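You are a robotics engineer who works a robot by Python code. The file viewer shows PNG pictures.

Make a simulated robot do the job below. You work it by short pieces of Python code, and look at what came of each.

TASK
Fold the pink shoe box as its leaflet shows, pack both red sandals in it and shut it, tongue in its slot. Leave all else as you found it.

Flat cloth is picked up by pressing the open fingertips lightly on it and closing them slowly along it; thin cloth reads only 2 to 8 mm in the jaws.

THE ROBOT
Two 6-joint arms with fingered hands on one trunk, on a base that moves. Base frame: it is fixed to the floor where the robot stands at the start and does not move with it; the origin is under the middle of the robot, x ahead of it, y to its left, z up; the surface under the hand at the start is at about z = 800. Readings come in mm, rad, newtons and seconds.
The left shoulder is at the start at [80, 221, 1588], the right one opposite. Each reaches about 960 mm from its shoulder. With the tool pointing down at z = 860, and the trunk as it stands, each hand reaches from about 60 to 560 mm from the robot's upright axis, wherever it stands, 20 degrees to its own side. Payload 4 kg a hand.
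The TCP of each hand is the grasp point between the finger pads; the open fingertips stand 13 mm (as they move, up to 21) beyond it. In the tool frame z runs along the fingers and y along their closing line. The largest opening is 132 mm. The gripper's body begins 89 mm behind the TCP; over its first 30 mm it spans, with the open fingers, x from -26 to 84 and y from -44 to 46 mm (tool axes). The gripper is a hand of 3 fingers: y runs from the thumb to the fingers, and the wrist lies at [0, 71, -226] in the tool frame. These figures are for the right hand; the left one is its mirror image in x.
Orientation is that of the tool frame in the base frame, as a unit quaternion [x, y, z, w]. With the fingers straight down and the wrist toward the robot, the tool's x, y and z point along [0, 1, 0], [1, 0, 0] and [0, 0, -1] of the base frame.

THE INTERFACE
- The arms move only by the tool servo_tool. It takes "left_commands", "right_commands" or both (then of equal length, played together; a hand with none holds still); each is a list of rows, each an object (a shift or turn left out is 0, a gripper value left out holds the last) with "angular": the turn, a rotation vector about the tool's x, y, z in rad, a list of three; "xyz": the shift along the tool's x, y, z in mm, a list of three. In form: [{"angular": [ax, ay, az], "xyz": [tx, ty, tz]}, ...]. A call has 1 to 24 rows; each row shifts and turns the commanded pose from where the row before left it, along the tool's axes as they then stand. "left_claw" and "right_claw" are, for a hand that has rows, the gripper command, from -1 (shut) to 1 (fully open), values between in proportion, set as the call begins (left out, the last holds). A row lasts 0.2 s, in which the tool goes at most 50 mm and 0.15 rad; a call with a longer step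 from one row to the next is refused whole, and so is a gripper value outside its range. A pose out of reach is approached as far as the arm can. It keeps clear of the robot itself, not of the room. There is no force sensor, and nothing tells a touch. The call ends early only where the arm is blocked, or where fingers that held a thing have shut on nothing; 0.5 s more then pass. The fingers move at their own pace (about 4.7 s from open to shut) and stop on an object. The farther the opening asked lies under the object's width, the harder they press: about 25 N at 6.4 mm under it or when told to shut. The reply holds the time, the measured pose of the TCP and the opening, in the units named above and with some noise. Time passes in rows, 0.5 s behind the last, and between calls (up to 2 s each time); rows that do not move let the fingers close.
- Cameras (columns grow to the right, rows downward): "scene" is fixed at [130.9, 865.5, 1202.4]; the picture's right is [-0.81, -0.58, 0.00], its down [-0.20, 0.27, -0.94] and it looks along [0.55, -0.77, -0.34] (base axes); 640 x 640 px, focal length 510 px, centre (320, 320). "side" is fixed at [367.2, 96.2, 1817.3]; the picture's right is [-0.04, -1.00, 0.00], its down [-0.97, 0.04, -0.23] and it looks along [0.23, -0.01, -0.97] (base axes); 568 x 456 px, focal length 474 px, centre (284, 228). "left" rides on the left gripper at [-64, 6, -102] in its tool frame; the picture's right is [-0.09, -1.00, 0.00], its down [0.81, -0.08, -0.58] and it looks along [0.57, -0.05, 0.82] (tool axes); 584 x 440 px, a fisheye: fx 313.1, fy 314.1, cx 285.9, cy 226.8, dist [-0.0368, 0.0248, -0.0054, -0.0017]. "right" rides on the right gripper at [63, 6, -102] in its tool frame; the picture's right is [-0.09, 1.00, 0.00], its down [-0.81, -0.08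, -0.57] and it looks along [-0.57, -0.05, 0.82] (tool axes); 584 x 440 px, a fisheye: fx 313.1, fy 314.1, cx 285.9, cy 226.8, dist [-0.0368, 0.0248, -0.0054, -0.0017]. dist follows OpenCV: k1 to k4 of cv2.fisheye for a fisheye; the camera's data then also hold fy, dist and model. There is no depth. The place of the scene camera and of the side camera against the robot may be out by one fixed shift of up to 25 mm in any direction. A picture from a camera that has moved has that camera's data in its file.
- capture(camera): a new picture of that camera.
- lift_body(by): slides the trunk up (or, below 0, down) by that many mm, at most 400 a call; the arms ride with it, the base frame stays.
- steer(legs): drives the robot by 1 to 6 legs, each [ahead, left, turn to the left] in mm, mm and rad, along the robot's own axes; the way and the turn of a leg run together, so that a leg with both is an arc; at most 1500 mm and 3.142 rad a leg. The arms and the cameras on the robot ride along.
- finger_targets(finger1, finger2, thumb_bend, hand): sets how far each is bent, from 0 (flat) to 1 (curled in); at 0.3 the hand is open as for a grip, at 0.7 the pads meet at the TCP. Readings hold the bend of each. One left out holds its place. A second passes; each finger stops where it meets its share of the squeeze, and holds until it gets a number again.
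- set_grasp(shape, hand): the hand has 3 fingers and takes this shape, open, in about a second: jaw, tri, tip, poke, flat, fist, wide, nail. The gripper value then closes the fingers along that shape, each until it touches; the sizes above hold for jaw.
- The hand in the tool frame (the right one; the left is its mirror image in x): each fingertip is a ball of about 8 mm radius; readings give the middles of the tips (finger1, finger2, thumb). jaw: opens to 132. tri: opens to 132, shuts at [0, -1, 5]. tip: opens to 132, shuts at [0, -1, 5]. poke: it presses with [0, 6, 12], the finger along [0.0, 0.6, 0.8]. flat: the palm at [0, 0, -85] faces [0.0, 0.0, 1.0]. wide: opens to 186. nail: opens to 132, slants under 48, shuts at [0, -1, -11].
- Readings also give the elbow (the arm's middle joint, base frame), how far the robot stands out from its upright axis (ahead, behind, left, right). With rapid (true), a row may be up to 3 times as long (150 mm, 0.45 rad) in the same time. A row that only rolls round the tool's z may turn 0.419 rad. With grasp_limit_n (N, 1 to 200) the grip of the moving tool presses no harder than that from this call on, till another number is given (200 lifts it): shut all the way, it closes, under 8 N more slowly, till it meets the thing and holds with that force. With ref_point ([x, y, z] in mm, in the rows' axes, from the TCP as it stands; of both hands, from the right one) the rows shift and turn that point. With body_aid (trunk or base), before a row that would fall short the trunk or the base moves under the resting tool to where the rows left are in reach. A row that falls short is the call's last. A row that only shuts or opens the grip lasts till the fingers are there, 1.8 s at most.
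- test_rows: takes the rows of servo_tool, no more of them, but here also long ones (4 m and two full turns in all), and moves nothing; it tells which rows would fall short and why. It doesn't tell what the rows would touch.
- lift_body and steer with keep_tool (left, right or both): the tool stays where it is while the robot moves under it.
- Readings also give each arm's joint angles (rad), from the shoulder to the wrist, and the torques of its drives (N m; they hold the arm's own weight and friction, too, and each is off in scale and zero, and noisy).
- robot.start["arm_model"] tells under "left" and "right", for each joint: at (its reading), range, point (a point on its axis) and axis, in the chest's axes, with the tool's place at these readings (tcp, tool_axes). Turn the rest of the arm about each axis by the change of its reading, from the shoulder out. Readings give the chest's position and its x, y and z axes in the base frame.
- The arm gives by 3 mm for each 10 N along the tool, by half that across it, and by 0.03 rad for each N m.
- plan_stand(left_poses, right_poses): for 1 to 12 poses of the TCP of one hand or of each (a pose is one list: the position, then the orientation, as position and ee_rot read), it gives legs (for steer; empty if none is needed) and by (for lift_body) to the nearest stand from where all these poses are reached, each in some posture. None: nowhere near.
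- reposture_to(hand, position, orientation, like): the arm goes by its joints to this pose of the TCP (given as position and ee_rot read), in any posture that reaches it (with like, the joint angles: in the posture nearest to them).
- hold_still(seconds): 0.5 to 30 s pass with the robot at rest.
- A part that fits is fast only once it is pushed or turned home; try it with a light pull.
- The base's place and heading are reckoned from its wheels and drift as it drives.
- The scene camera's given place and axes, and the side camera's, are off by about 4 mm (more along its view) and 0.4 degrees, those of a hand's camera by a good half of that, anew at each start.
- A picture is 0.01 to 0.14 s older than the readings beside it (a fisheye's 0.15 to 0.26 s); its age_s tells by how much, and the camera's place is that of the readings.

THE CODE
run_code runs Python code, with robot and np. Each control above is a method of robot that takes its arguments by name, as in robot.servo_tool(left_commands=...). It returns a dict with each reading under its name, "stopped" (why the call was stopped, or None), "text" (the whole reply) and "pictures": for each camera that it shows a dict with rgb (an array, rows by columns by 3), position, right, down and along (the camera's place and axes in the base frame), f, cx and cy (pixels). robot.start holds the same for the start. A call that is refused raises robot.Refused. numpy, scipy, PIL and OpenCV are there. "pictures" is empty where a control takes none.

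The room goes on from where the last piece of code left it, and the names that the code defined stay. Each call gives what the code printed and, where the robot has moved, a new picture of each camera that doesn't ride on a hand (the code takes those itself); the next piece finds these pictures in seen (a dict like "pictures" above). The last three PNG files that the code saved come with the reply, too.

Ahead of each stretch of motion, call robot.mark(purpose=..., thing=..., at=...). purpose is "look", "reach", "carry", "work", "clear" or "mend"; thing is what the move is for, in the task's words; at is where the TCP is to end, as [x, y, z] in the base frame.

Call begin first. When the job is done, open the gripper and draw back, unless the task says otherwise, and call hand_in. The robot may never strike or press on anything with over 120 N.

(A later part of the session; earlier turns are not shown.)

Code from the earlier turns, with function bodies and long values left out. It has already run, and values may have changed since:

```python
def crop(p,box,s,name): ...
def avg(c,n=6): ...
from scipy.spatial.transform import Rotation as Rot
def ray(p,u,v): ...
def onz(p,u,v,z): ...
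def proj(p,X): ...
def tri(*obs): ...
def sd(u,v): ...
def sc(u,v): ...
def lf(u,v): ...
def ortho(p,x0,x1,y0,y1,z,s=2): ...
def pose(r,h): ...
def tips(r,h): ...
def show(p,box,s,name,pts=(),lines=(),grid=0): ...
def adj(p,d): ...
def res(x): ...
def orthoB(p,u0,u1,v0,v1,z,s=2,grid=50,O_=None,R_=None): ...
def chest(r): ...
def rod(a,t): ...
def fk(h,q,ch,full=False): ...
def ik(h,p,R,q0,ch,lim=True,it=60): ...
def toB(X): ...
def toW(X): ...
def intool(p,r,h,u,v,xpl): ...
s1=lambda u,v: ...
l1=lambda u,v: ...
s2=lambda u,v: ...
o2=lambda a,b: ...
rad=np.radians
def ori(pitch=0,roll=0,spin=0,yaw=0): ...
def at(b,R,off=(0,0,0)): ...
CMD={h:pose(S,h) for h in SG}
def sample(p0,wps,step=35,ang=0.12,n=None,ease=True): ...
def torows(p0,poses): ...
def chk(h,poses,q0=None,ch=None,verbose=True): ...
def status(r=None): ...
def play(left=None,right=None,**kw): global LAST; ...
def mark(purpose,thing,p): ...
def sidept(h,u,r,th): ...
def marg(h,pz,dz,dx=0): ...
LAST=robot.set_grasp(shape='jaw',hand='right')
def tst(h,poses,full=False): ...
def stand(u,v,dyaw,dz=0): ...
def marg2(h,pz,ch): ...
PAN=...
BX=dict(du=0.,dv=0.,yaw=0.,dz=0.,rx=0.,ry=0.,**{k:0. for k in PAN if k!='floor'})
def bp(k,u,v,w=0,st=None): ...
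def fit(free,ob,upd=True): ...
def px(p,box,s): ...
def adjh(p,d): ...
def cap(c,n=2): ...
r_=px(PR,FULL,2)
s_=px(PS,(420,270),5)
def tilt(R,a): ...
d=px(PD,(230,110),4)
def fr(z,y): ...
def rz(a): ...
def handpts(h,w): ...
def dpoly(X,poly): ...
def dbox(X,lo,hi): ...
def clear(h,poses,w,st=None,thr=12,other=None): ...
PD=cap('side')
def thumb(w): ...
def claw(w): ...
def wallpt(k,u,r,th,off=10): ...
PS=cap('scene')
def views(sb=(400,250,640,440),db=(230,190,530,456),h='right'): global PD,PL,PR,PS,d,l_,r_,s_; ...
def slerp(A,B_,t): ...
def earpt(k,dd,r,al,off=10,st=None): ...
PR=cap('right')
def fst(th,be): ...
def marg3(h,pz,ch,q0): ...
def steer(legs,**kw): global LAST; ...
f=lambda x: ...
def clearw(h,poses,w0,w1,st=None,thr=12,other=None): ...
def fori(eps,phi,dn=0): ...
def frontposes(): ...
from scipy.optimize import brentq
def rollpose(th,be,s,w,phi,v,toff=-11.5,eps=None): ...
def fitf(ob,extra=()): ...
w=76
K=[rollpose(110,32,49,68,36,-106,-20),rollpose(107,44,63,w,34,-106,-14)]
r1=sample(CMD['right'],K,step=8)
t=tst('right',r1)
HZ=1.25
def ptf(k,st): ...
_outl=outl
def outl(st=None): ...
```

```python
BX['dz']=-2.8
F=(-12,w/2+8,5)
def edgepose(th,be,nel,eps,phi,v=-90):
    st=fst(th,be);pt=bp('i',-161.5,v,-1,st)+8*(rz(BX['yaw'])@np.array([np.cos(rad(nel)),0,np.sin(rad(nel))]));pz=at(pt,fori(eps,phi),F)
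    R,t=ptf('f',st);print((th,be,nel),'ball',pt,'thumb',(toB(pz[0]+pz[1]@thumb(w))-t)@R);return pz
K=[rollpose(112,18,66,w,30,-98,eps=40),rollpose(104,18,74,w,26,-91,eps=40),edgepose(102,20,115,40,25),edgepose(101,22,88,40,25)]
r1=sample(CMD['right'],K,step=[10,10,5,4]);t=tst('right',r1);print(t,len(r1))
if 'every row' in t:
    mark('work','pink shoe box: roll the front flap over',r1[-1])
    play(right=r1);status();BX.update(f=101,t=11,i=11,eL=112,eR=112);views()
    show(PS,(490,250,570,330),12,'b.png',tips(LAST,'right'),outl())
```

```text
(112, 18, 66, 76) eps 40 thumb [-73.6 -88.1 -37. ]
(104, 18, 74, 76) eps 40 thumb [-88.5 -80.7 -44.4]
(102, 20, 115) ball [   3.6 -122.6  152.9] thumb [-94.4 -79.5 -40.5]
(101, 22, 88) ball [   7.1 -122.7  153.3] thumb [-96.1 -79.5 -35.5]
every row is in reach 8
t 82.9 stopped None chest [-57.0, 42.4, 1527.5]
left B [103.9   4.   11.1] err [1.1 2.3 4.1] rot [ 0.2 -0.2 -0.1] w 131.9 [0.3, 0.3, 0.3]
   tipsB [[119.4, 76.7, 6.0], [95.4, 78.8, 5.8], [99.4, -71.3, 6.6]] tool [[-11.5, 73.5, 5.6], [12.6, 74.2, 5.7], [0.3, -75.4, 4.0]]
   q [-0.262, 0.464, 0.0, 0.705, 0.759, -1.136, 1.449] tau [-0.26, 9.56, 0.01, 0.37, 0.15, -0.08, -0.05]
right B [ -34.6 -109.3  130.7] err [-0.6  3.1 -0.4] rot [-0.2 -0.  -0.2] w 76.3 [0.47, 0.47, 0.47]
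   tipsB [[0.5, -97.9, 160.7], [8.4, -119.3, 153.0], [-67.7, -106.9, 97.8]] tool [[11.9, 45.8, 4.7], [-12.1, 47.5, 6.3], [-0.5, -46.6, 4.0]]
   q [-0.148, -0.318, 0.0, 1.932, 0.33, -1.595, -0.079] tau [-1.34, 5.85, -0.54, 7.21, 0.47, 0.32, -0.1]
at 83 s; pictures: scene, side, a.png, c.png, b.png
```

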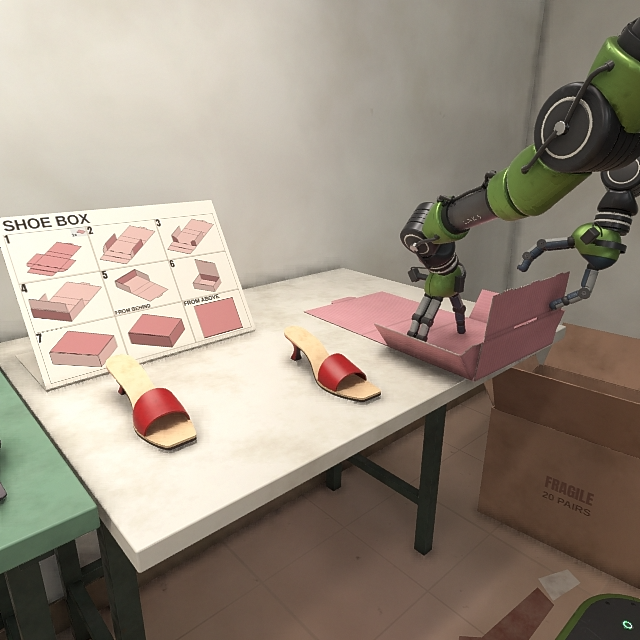

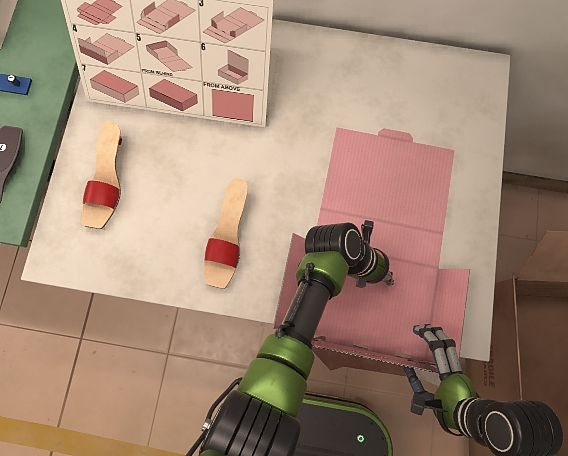

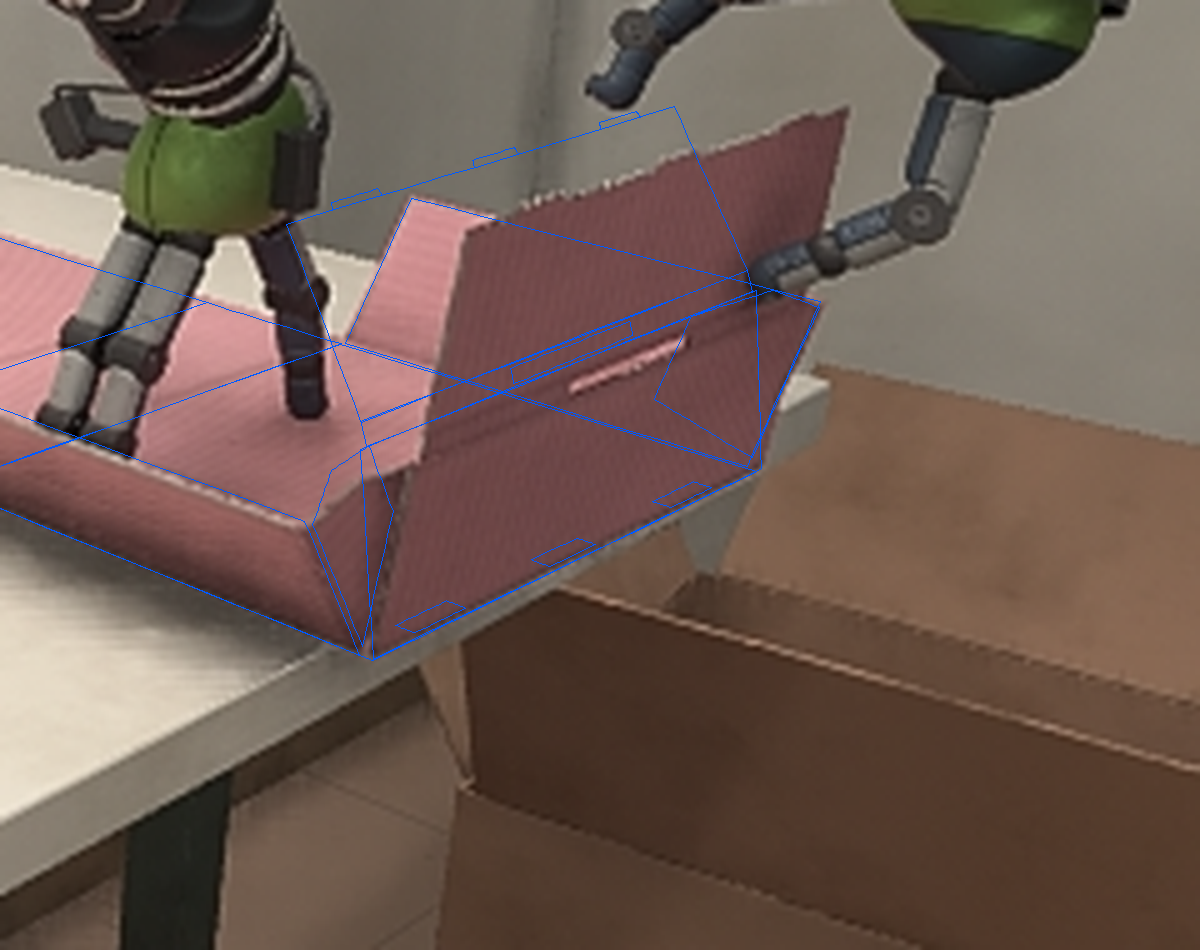

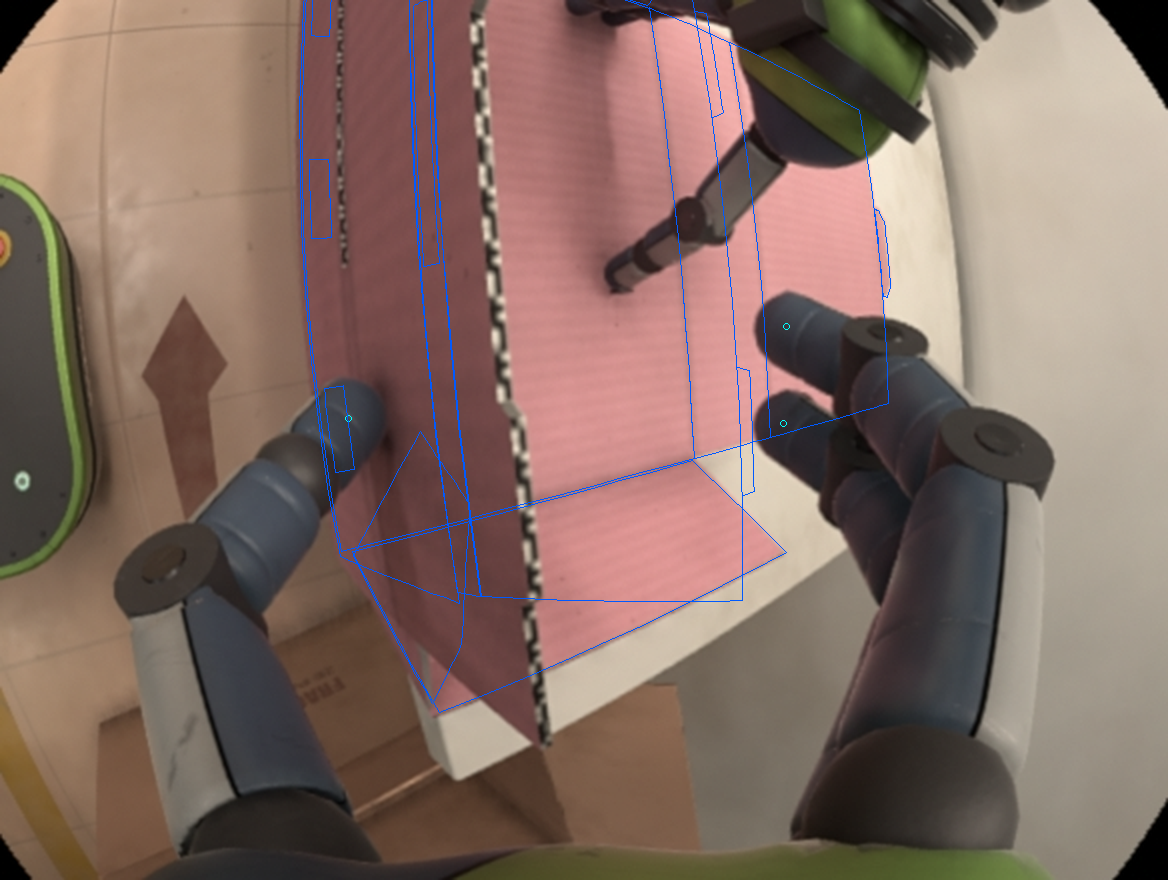

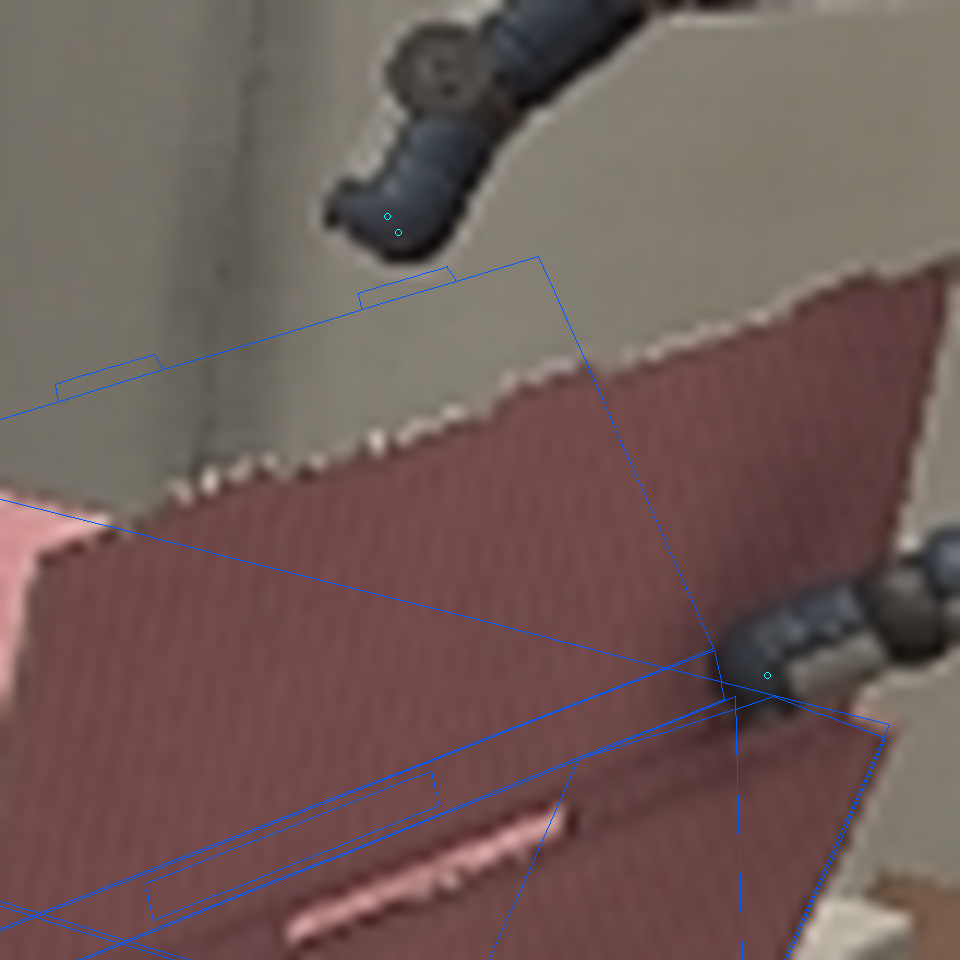

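```python
BX.update(f=84,t=0,i=0,eL=84,eR=84)
fitf([(('f',-78,137),s_(415,463)),(('i',-158.7,130.8),s_(466,232)),(('i',-158.7,-130.8),s_(849,106)),(('t',-82,41.5),s_(570,390)),(('t',-82,-41.5),s_(685,340)),(('i',-158.7,-130.8),r_(545,746)),(('sL',1.5,211),s_(306,524)),(('sR',196,-211),r_(787,554)),(('sR',1.5,-211),r_(436,716))],('sL','sR'))
R=CMD['right'][1];tb=toB(CMD['right'][0]+R@thumb(w))
r1=sample(CMD['right'],[at(bp('f',-76,-84,-11,fst(62,0)),fori(48,42),thumb(w))],step=12);t=tst('right',r1);print(t,len(r1));clear('right',r1[-1:],w,fst(62,0));chk('right',r1)
if 'every row' in t:
    mark('mend','pink shoe box: front wall slipped back',r1[-1])
    play(right=r1);status();BX.update(f=62,t=0,i=0,eL=70,eR=70);views()
```

```text
[85.5  0.4 55.5 55.4] [[-0.4, 0.5], [0.4, 0.8], [-0.2, 0.8], [-0.3, 0.2], [0.3, 0.4], [0.6, 1.0], [-0.4, -0.3], [-1.1, 0.2], [1.5, -0.6]]
fingers in flap coords [[-160.1  -65.4   62.5]
 [-151.7  -86.5   70.6]]
every row is in reach 5
right {'f': (1.3, 0, 'th2'), 't': (1.4, 0, 'th2'), 'i': (5.2, 0, 'palm')}
right n 5 err 0.0 1 min [-0.1  -0.36  1.74  0.36 -1.57 -0.68] max [ 0.11 -0.32  1.9   0.54 -1.45 -0.17] dq 0.15
t 84.4 stopped None chest [-56.9, 42.3, 1527.5]
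left B [103.9   4.   11. ] err [1.1 2.3 4. ] rot [-0.1 -0.1 -0.1] w 131.7 [0.3, 0.3, 0.3]
   tipsB [[119.4, 76.7, 5.6], [96.2, 78.1, 6.0], [99.4, -71.3, 6.8]] tool [[-11.5, 73.5, 5.6], [11.7, 73.6, 5.1], [0.3, -75.4, 4.0]]
   q [-0.26, 0.464, 0.0, 0.705, 0.763, -1.138, 1.445] tau [-0.14, 9.02, -0.42, 1.43, -0.16, 0.02, 0.03]
right B [ -64.6 -115.    95. ] err [ 0.7  1.7 -0.3] rot [ 0.  -0.2 -0.5] w 76.2 [0.47, 0.47, 0.47]
   tipsB [[-36.9, -104.3, 132.1], [-25.2, -121.6, 120.8], [-93.0, -111.4, 58.1]] tool [[11.9, 45.8, 4.7], [-11.8, 45.7, 6.0], [-0.5, -46.6, 4.0]]
   q [0.096, -0.377, 0.0, 1.758, 0.543, -1.436, -0.658] tau [-1.39, 1.93, -0.79, 6.81, 0.81, 0.0, -0.22]
at 84 s; pictures: scene, side, a.png, b.png, c.png
```

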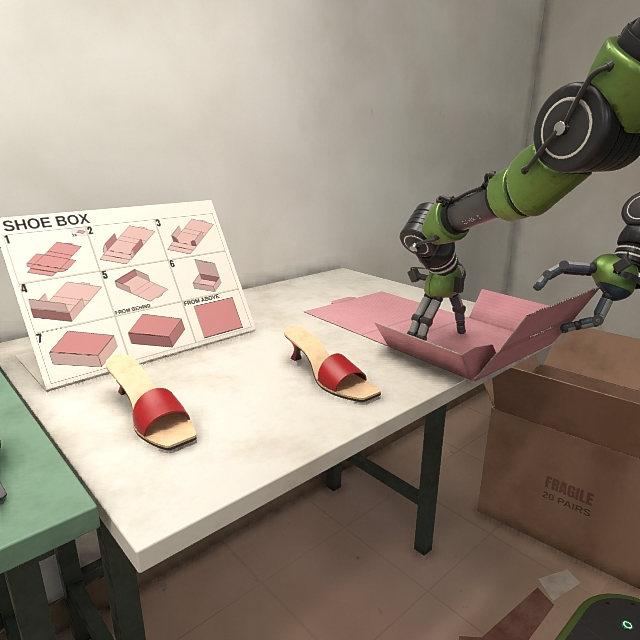

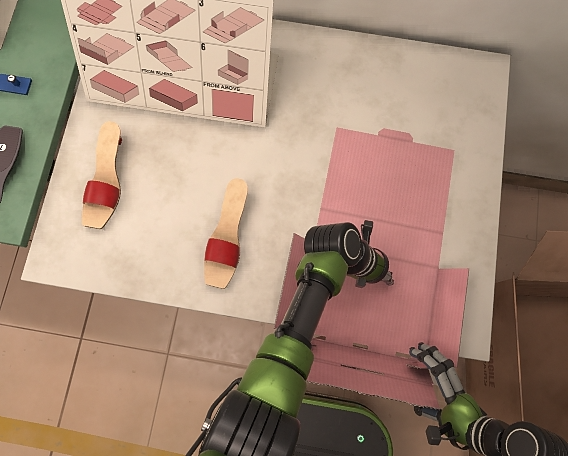

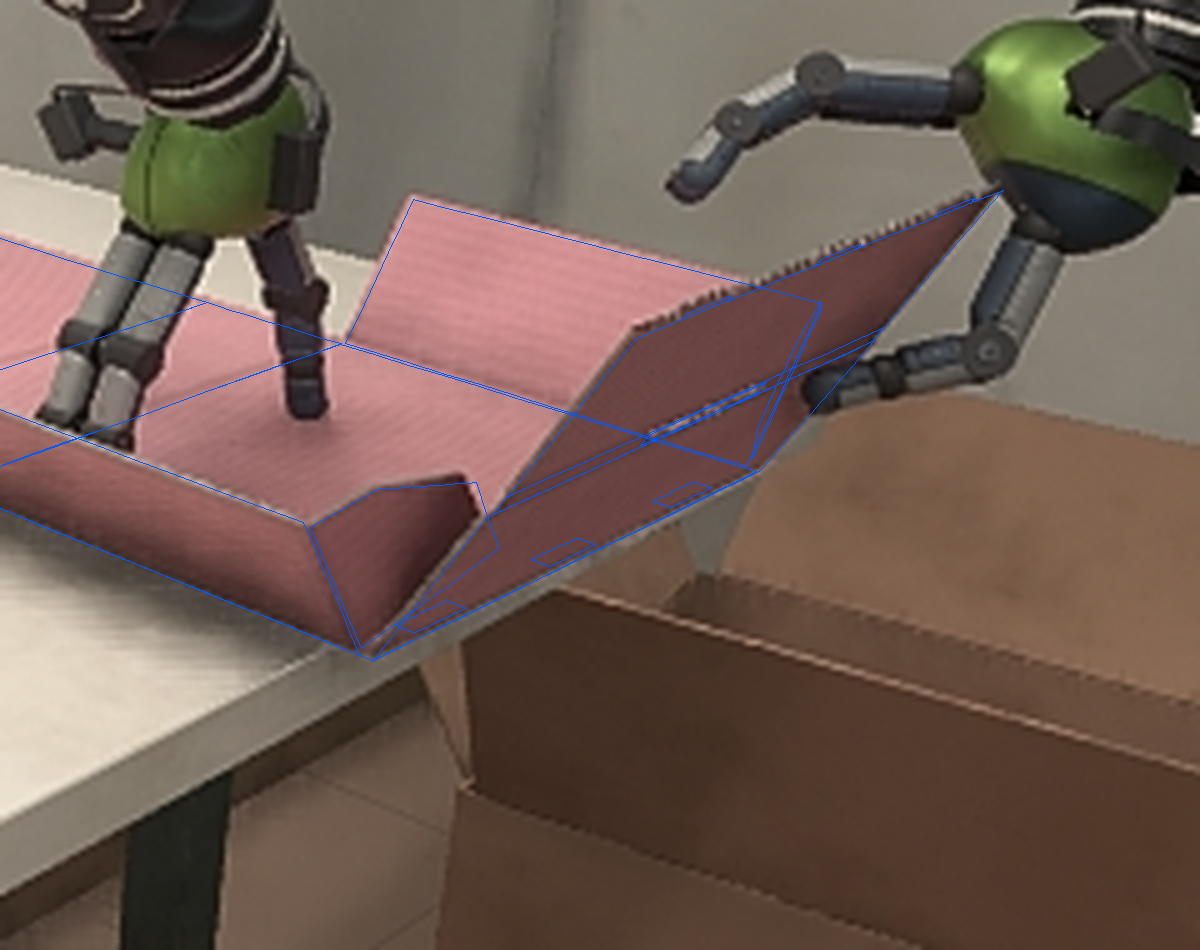

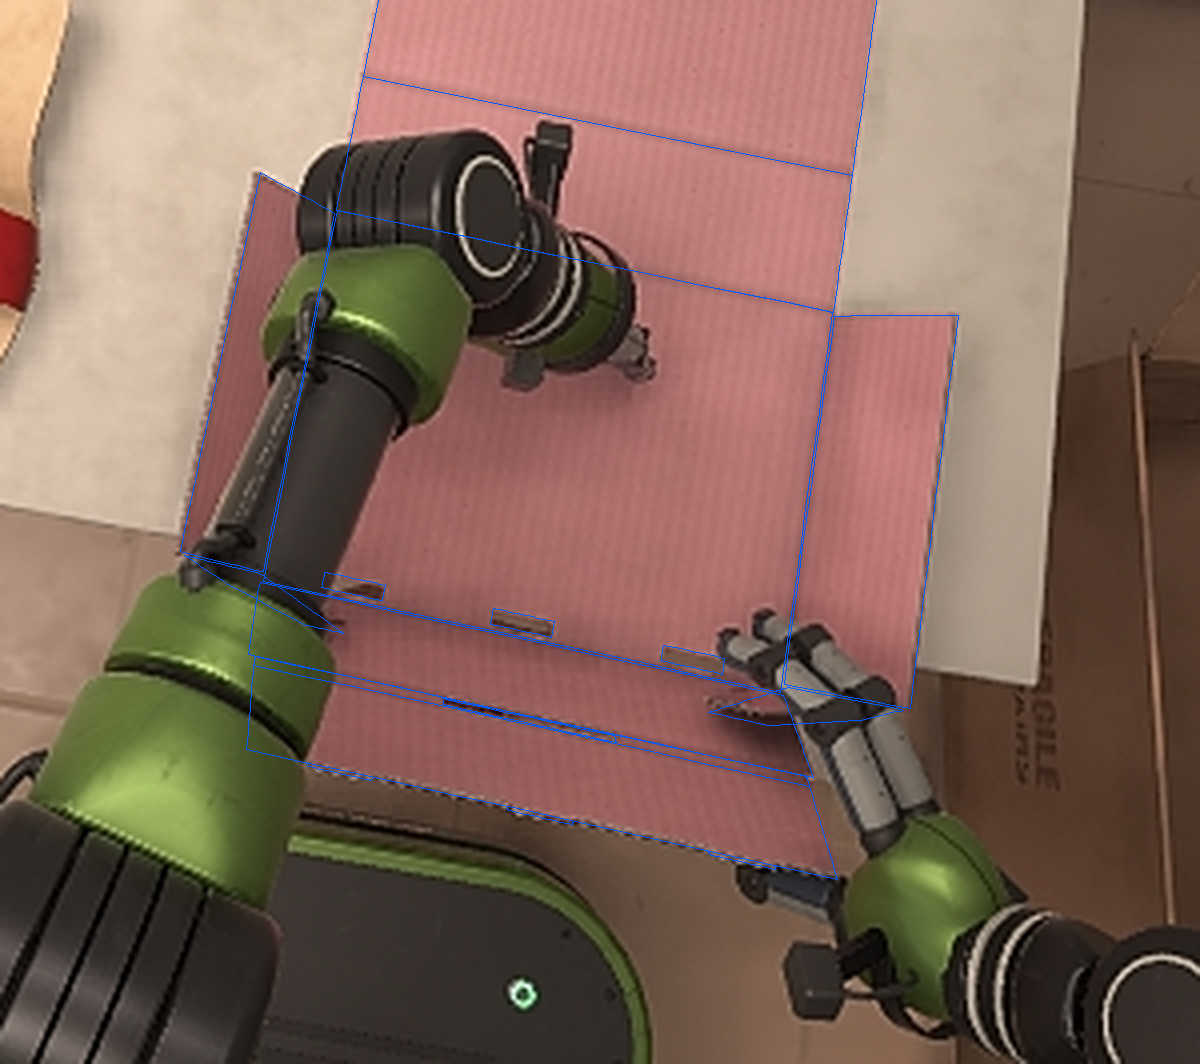

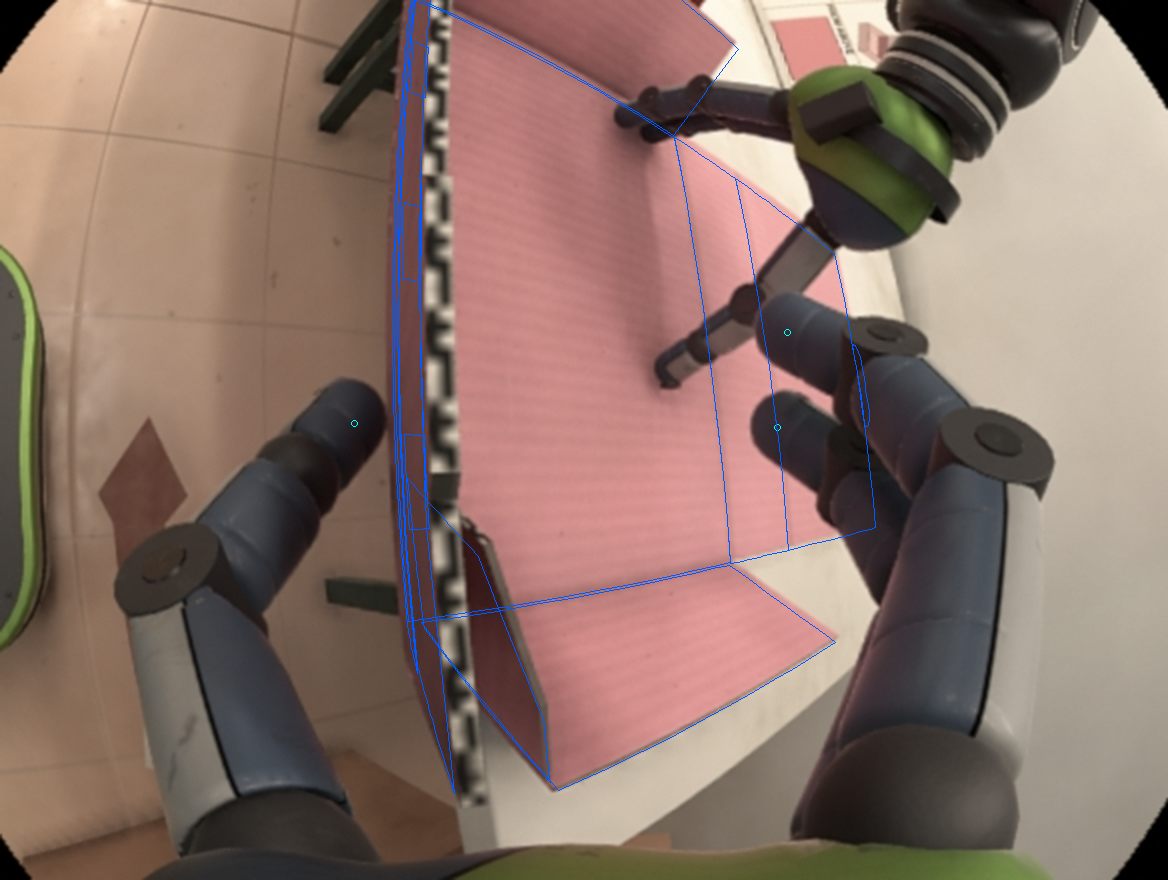

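```python
BX.update(sL=56.5,sR=57.5)
def groove(th,be,eps,phi,lift=0,v=-46,w=76,pr=True):
    st=fst(th,be);R=fori(eps,phi);hs=12*np.sin(rad(phi));dep=max(np.sqrt(max(8.3**2-max(hs-1,0)**2,0)),5.0)
    pz=at(bp('i',-158.7,v,0,st),R,(0,w/2+8-dep-lift,5));Rw,t=ptf('f',st)
    if pr:
        print((th,be,eps,phi,lift),'thumb',(toB(pz[0]+pz[1]@thumb(w))-t)@Rw,marg3('right',pz,chest(LAST),LAST['right_joint angles']),end=' ');clear('right',[pz],w,dict(st,eR=95),thr=8,other=([CMD['left']],132))
    return pz
K=[at(bp('f',-75,-66,-11,fst(80,0)),fori(60,46),thumb(w)),at(bp('f',-82,-47,-11,fst(93,0)),fori(72,48),thumb(w)),groove(98,0,75,48,9)]
for pz,th in zip(K,(80,93)):clear('right',[pz],w,fst(th,0),thr=15)
for a in[(98,0,75,48),(97,22,70,47),(94,45,58,44),(92,68,42,42),(91,90,26,40)]:groove(*a)
r1=sample(CMD['right'],K,step=11);chk('right',r1);print(tst('right',r1),len(r1))
```

```text
(98, 0, 75, 48, 9) thumb [-80.4 -46.7 -10.3]  0.02 -0.40 -1.00 -1.05/536  right {'f': (0.8, 0, 'th2'), 't': (0.5, 0, 'th2'), 'i': (2.2, 0, 'th2')}
right {'f': (1.3, 0, 'th2'), 't': (1.7, 0, 'th2'), 'i': (0.6, 0, 'f20')}
right {'f': (2.0, 0, 'th2'), 't': (1.3, 0, 'th2'), 'i': (2.1, 0, 'th2')}
(98, 0, 75, 48, 0) thumb [-71.4 -46.7 -11.4]  0.02 -0.40 -0.98 -1.07/543  right {'f': (1.6, 0, 'th2'), 't': (3.4, 0, 'th2'), 'i': (-0.7, 0, 'f22')}
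(97, 22, 70, 47, 0) thumb [-68.2 -46.7   8.3]  0.01 -0.33 -1.06 -0.96/550  right {'f': (-8.7, 0, 'th2'), 't': (1.5, 0, 'th2'), 'i': (-0.8, 0, 'f22'), 'other': (79.8, 0, 'f22')}
(94, 45, 58, 44, 0) thumb [-60.4 -46.7  12.7] -0.01 -0.27 -1.23 -0.71/549  right {'f': (-9.2, 0, 'th2'), 't': (6.6, 0, 'th2'), 'i': (-1.1, 0, 'f22'), 'other': (67.7, 0, 'f12')}
(92, 68, 42, 42, 0) thumb [-52.7 -46.7   8.7] -0.03 -0.16 -1.49 -0.50/563  right {'f': (-9.0, 0, 'th2'), 'i': (-1.2, 0, 'f22'), 'other': (55.3, 0, 'f12')}
(91, 90, 26, 40, 0) thumb [-46.  -46.6   0.7] -0.03 -0.04 -1.71 -0.33/592  right {'f': (-9.0, 0, 'th2'), 'i': (-1.3, 0, 'f22'), 'other': (51.9, 0, 'f22')}
right n 7 err 0.0 5 min [ 0.02 -0.41  1.68  0.55 -1.42 -1.05] max [ 0.11 -0.37  1.74  0.73 -1.   -0.71] dq 0.08
every row is in reach 7
at 84 s; pictures: scene, side
```

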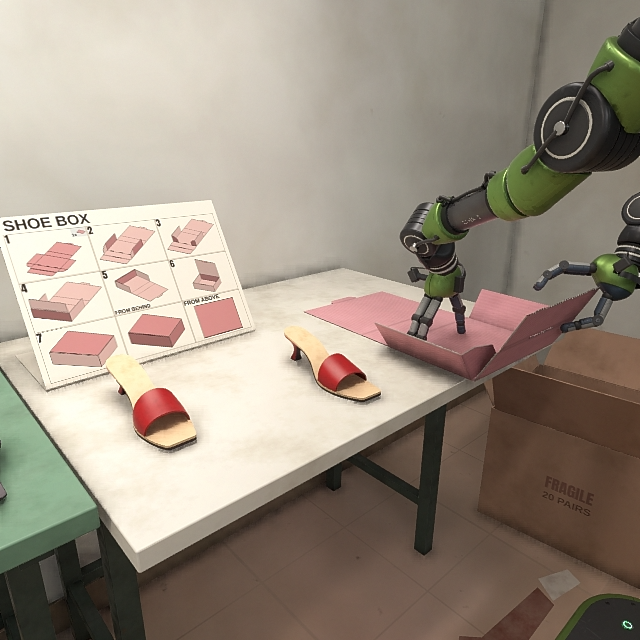

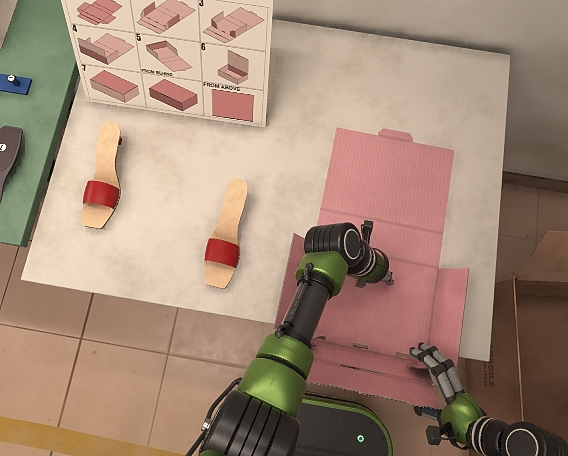

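```python
K=[at(bp('f',-83,-68,-11,fst(78,0)),fori(60,46),thumb(w)),at(bp('f',-85,-52,-11,fst(91,0)),fori(71,48),thumb(w)),groove(98,0,74.5,48,8)]
clear('right',K[:1],w,fst(78,0),thr=15)
r1=sample(CMD['right'],K,step=11);t=tst('right',r1);print(t)
if 'every row' in t:
    mark('work','pink shoe box: fold the front wall up',r1[-1])
    play(right=r1);status();BX.update(f=98,t=0,i=0,eL=105,eR=105);views()
    show(PD,(370,300,470,400),10,'b.png',tips(LAST,'right'),outl());show(PS,(490,240,610,340),10,'a.png',tips(LAST,'right'),outl())
```

```text
(98, 0, 74.5, 48, 8) thumb [-79.5 -46.7 -11.1]  0.02 -0.40 -1.01 -1.05/536  right {'f': (1.5, 0, 'th2'), 't': (1.4, 0, 'th2'), 'i': (3.4, 0, 'th2')}
right {'f': (2.3, 0, 'th2'), 't': (1.2, 0, 'th2'), 'i': (1.8, 0, 'th2')}
every row is in reach
t 86.2 stopped None chest [-57.6, 42.3, 1527.5]
left B [103.8   3.9  11. ] err [1.  2.3 4. ] rot [-0.1 -0.2 -0.1] w 131.8 [0.3, 0.3, 0.3]
   tipsB [[119.3, 76.7, 5.6], [96.1, 78.1, 6.0], [99.3, -71.3, 6.8]] tool [[-11.5, 73.5, 5.6], [11.7, 73.6, 5.1], [0.3, -75.4, 4.0]]
   q [-0.258, 0.464, 0.0, 0.702, 0.764, -1.136, 1.443] tau [-1.12, 9.6, -0.22, 0.91, -0.07, -0.12, 0.03]
right B [-39.9 -78.1 122.3] err [-0.2  2.6 -0.8] rot [-0.   0.3 -0.4] w 76.0 [0.47, 0.47, 0.46]
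   tipsB [[-32.4, -66.9, 167.9], [-15.3, -82.5, 162.8], [-49.1, -73.6, 77.2]] tool [[11.9, 45.8, 4.7], [-11.8, 45.7, 6.0], [0.3, -46.0, 5.2]]
   q [0.002, -0.414, 0.0, 1.693, 0.723, -0.99, -1.018] tau [-1.54, 3.89, -0.39, 7.21, 1.06, 0.74, -0.1]
at 86 s; pictures: scene, side, c.png, b.png, a.png
```

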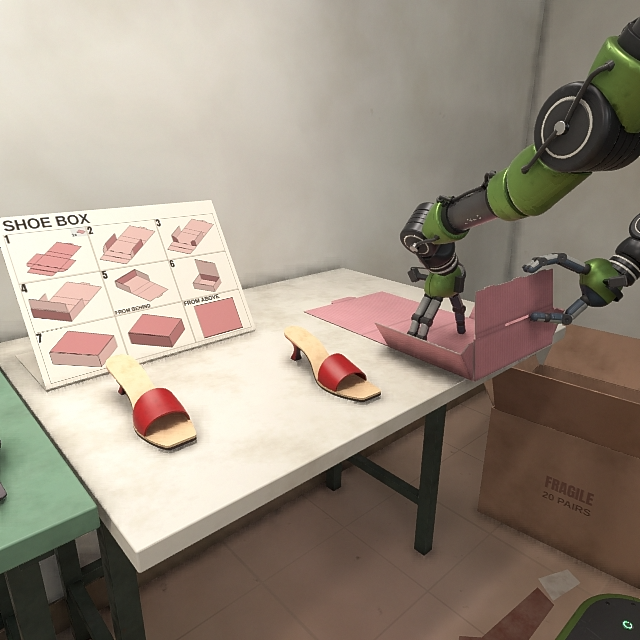

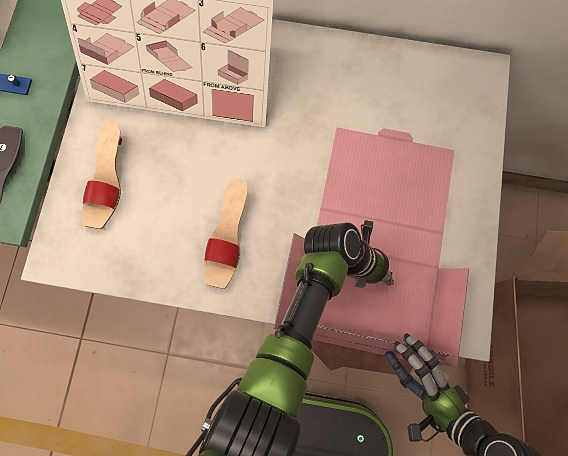

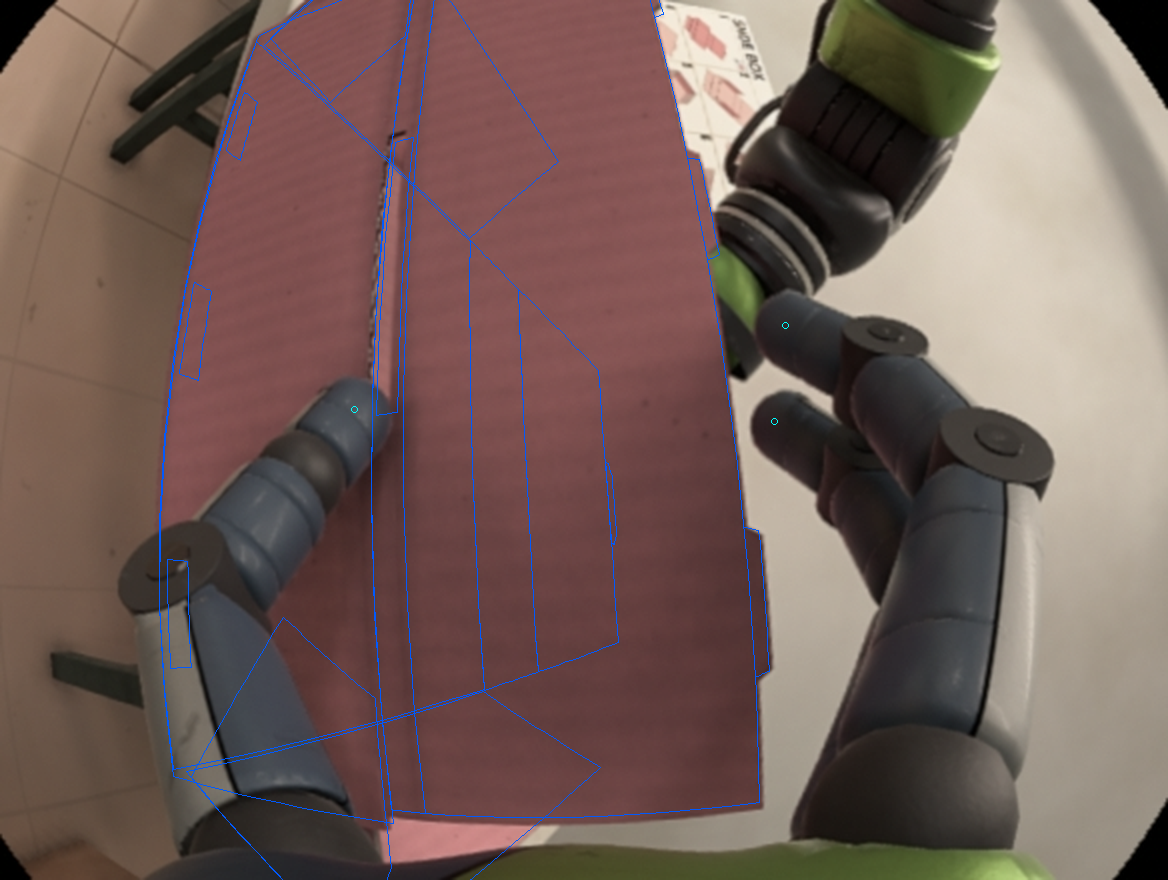

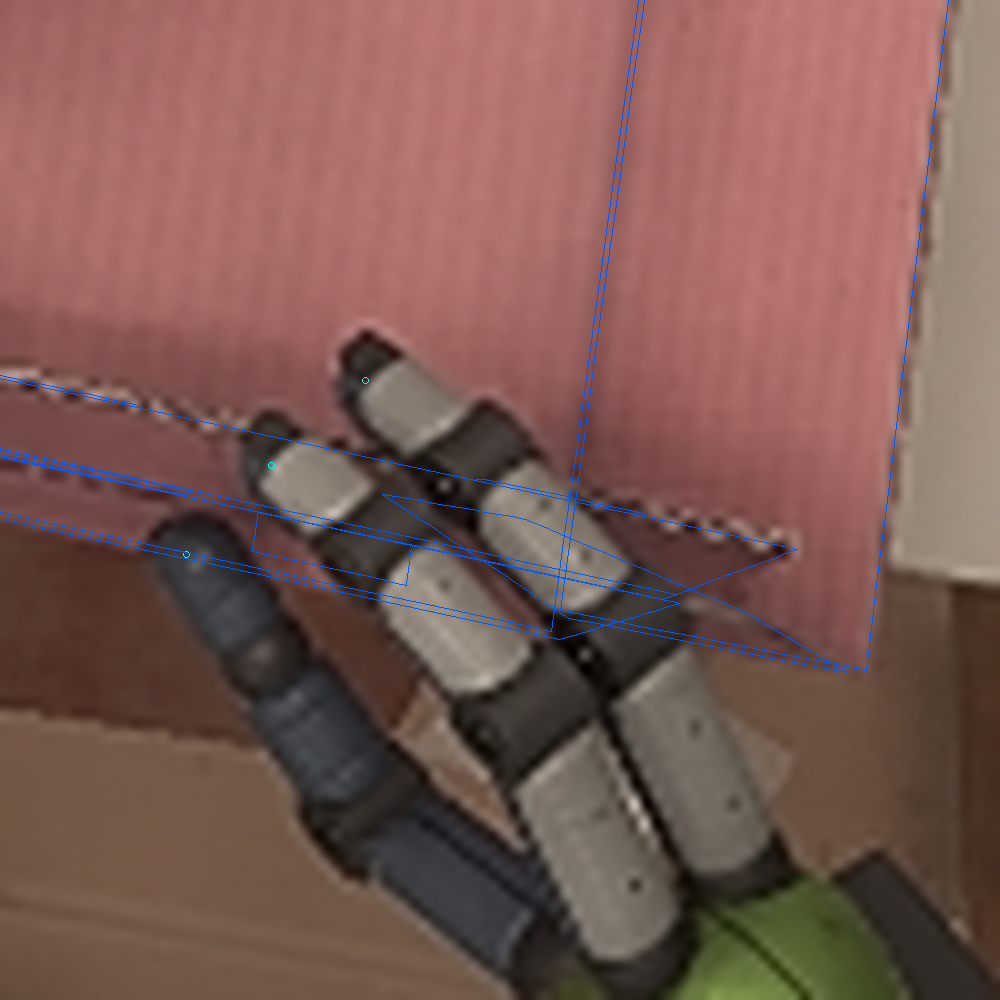

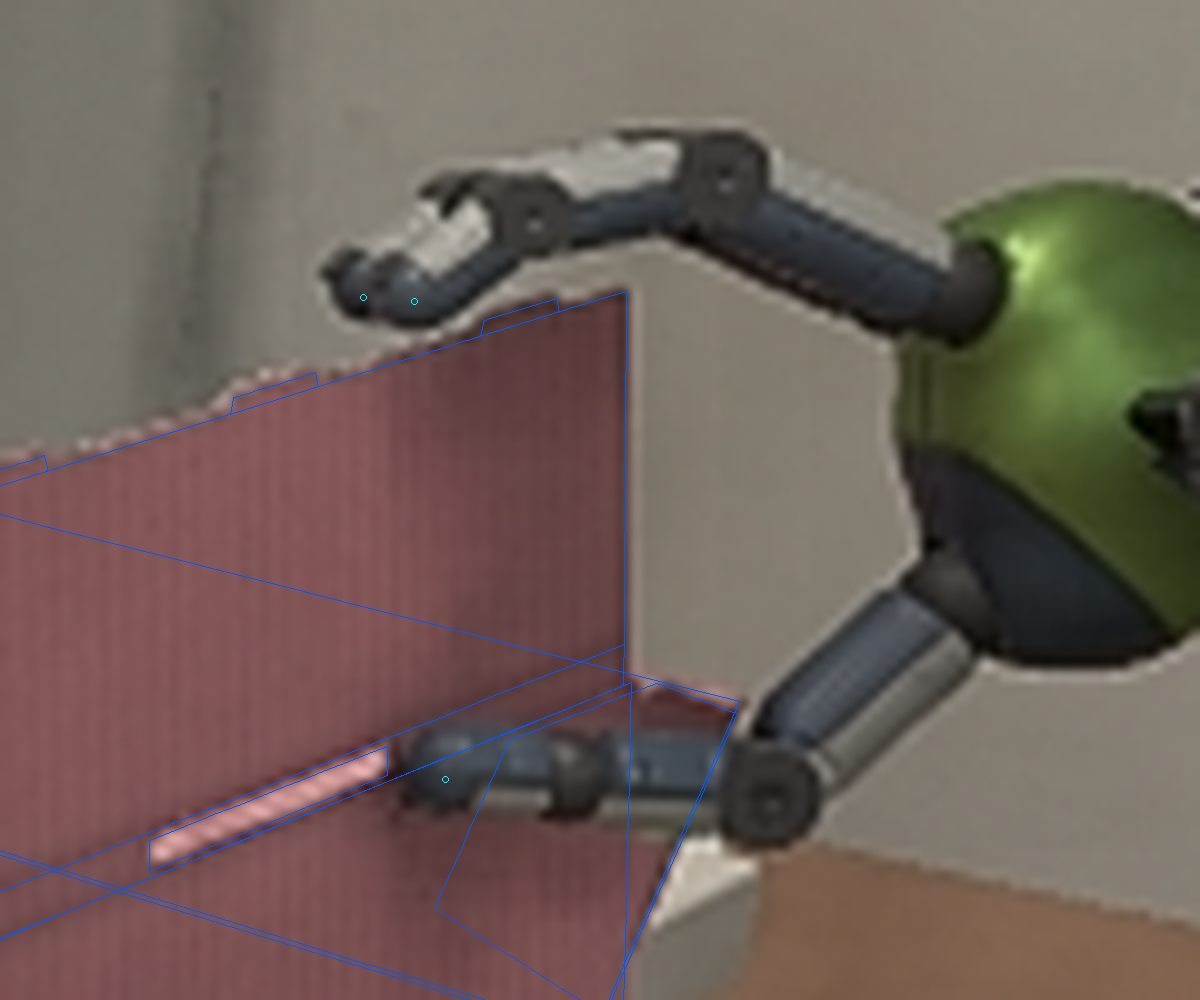

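```python
def groove2(th,be,phi,toff,lift=-1.5,w=76):
    st=fst(th,be);Rw,t=ptf('f',st)
    def g(e):
        pz=groove(th,be,e,phi,lift,w=w,pr=False);return ((toB(pz[0]+pz[1]@thumb(w))-t)@Rw)[2]-toff
    return groove(th,be,round(brentq(g,0,90),1),phi,lift,w=w)
K=[groove2(98,0,48,-11,0),groove2(97,12,48,-12),groove2(96,26,47,-14),groove2(94,46,46,-14),groove2(92,68,44,-13)]
r1=sample(CMD['right'],K,step=[4,6,8,9,9],ang=.09);t=tst('right',r1);print(t,len(r1))
if 'every row' in t:
    mark('work','pink shoe box: roll the front flap over',r1[-1])
    play(right=r1);status();BX.update(f=92,t=34,i=34,eL=92,eR=92);views()
```

```text
(98, 0, 75.3, 48, 0) thumb [-71.4 -46.7 -10.9]  0.02 -0.40 -0.98 -1.08/544  right {'f': (1.2, 0, 'th2'), 't': (3.0, 0, 'th2'), 'i': (-0.7, 0, 'f22')}
(97, 12, 65.2, 48, -1.5) thumb [-72.3 -46.7 -12.1]  0.03 -0.35 -1.17 -0.90/536  right {'f': (2.3, 0, 'th2'), 't': (3.6, 0, 'th2'), 'i': (-2.1, 0, 'f22')}
(96, 26, 52.2, 47, -1.5) thumb [-76.  -46.7 -14.1]  0.02 -0.28 -1.41 -0.69/534  right {'f': (4.3, 0, 'th2'), 't': (4.5, 0, 'th2'), 'i': (-2.2, 0, 'f22'), 'other': (78.7, 0, 'f22')}
(94, 46, 35.4, 46, -1.5) thumb [-80.6 -46.7 -14. ]  0.01 -0.15 -1.69 -0.48/551  right {'f': (4.5, 0, 'th2'), 't': (4.5, 0, 'th2'), 'i': (-2.3, 0, 'f22'), 'other': (65.2, 0, 'f12')}
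(92, 68, 15.7, 44, -1.5) thumb [-86.7 -46.7 -13. ]  0.00  0.02 -1.94 -0.26/592  right {'f': (5.9, 0, 'th2'), 't': (5.7, 0, 'th2'), 'i': (-2.5, 0, 'f22'), 'other': (53.3, 0, 'f12')}
every row is in reach 15
t 89.7 stopped None chest [-56.4, 40.9, 1527.4]
left B [103.9   4.   11. ] err [1.1 2.3 4. ] rot [-0.1 -0.1 -0.1] w 131.8 [0.3, 0.3, 0.3]
   tipsB [[119.4, 76.7, 5.6], [96.2, 78.1, 6.0], [99.4, -71.3, 6.8]] tool [[-11.5, 73.5, 5.6], [11.7, 73.6, 5.1], [0.3, -75.4, 4.0]]
   q [-0.26, 0.461, 0.0, 0.71, 0.761, -1.138, 1.449] tau [-0.67, 9.43, -0.12, 0.69, 0.05, -0.01, -0.03]
right B [-15.4 -78.8  98.5] err [-0.4  2.5 -0.8] rot [-0.2 -0.1 -0.4] w 76.5 [0.47, 0.47, 0.47]
   tipsB [[28.8, -67.8, 116.1], [31.8, -85.2, 99.0], [-59.5, -74.6, 82.2]] tool [[12.8, 46.8, 5.3], [-11.8, 45.7, 6.0], [-0.8, -47.0, 4.2]]
   q [-0.009, 0.007, 0.0, 1.456, 0.639, -1.937, -0.239] tau [-0.85, 12.77, -0.51, 6.02, 0.81, -0.29, -0.24]
at 90 s; pictures: scene, side, a.png, b.png, c.png
```

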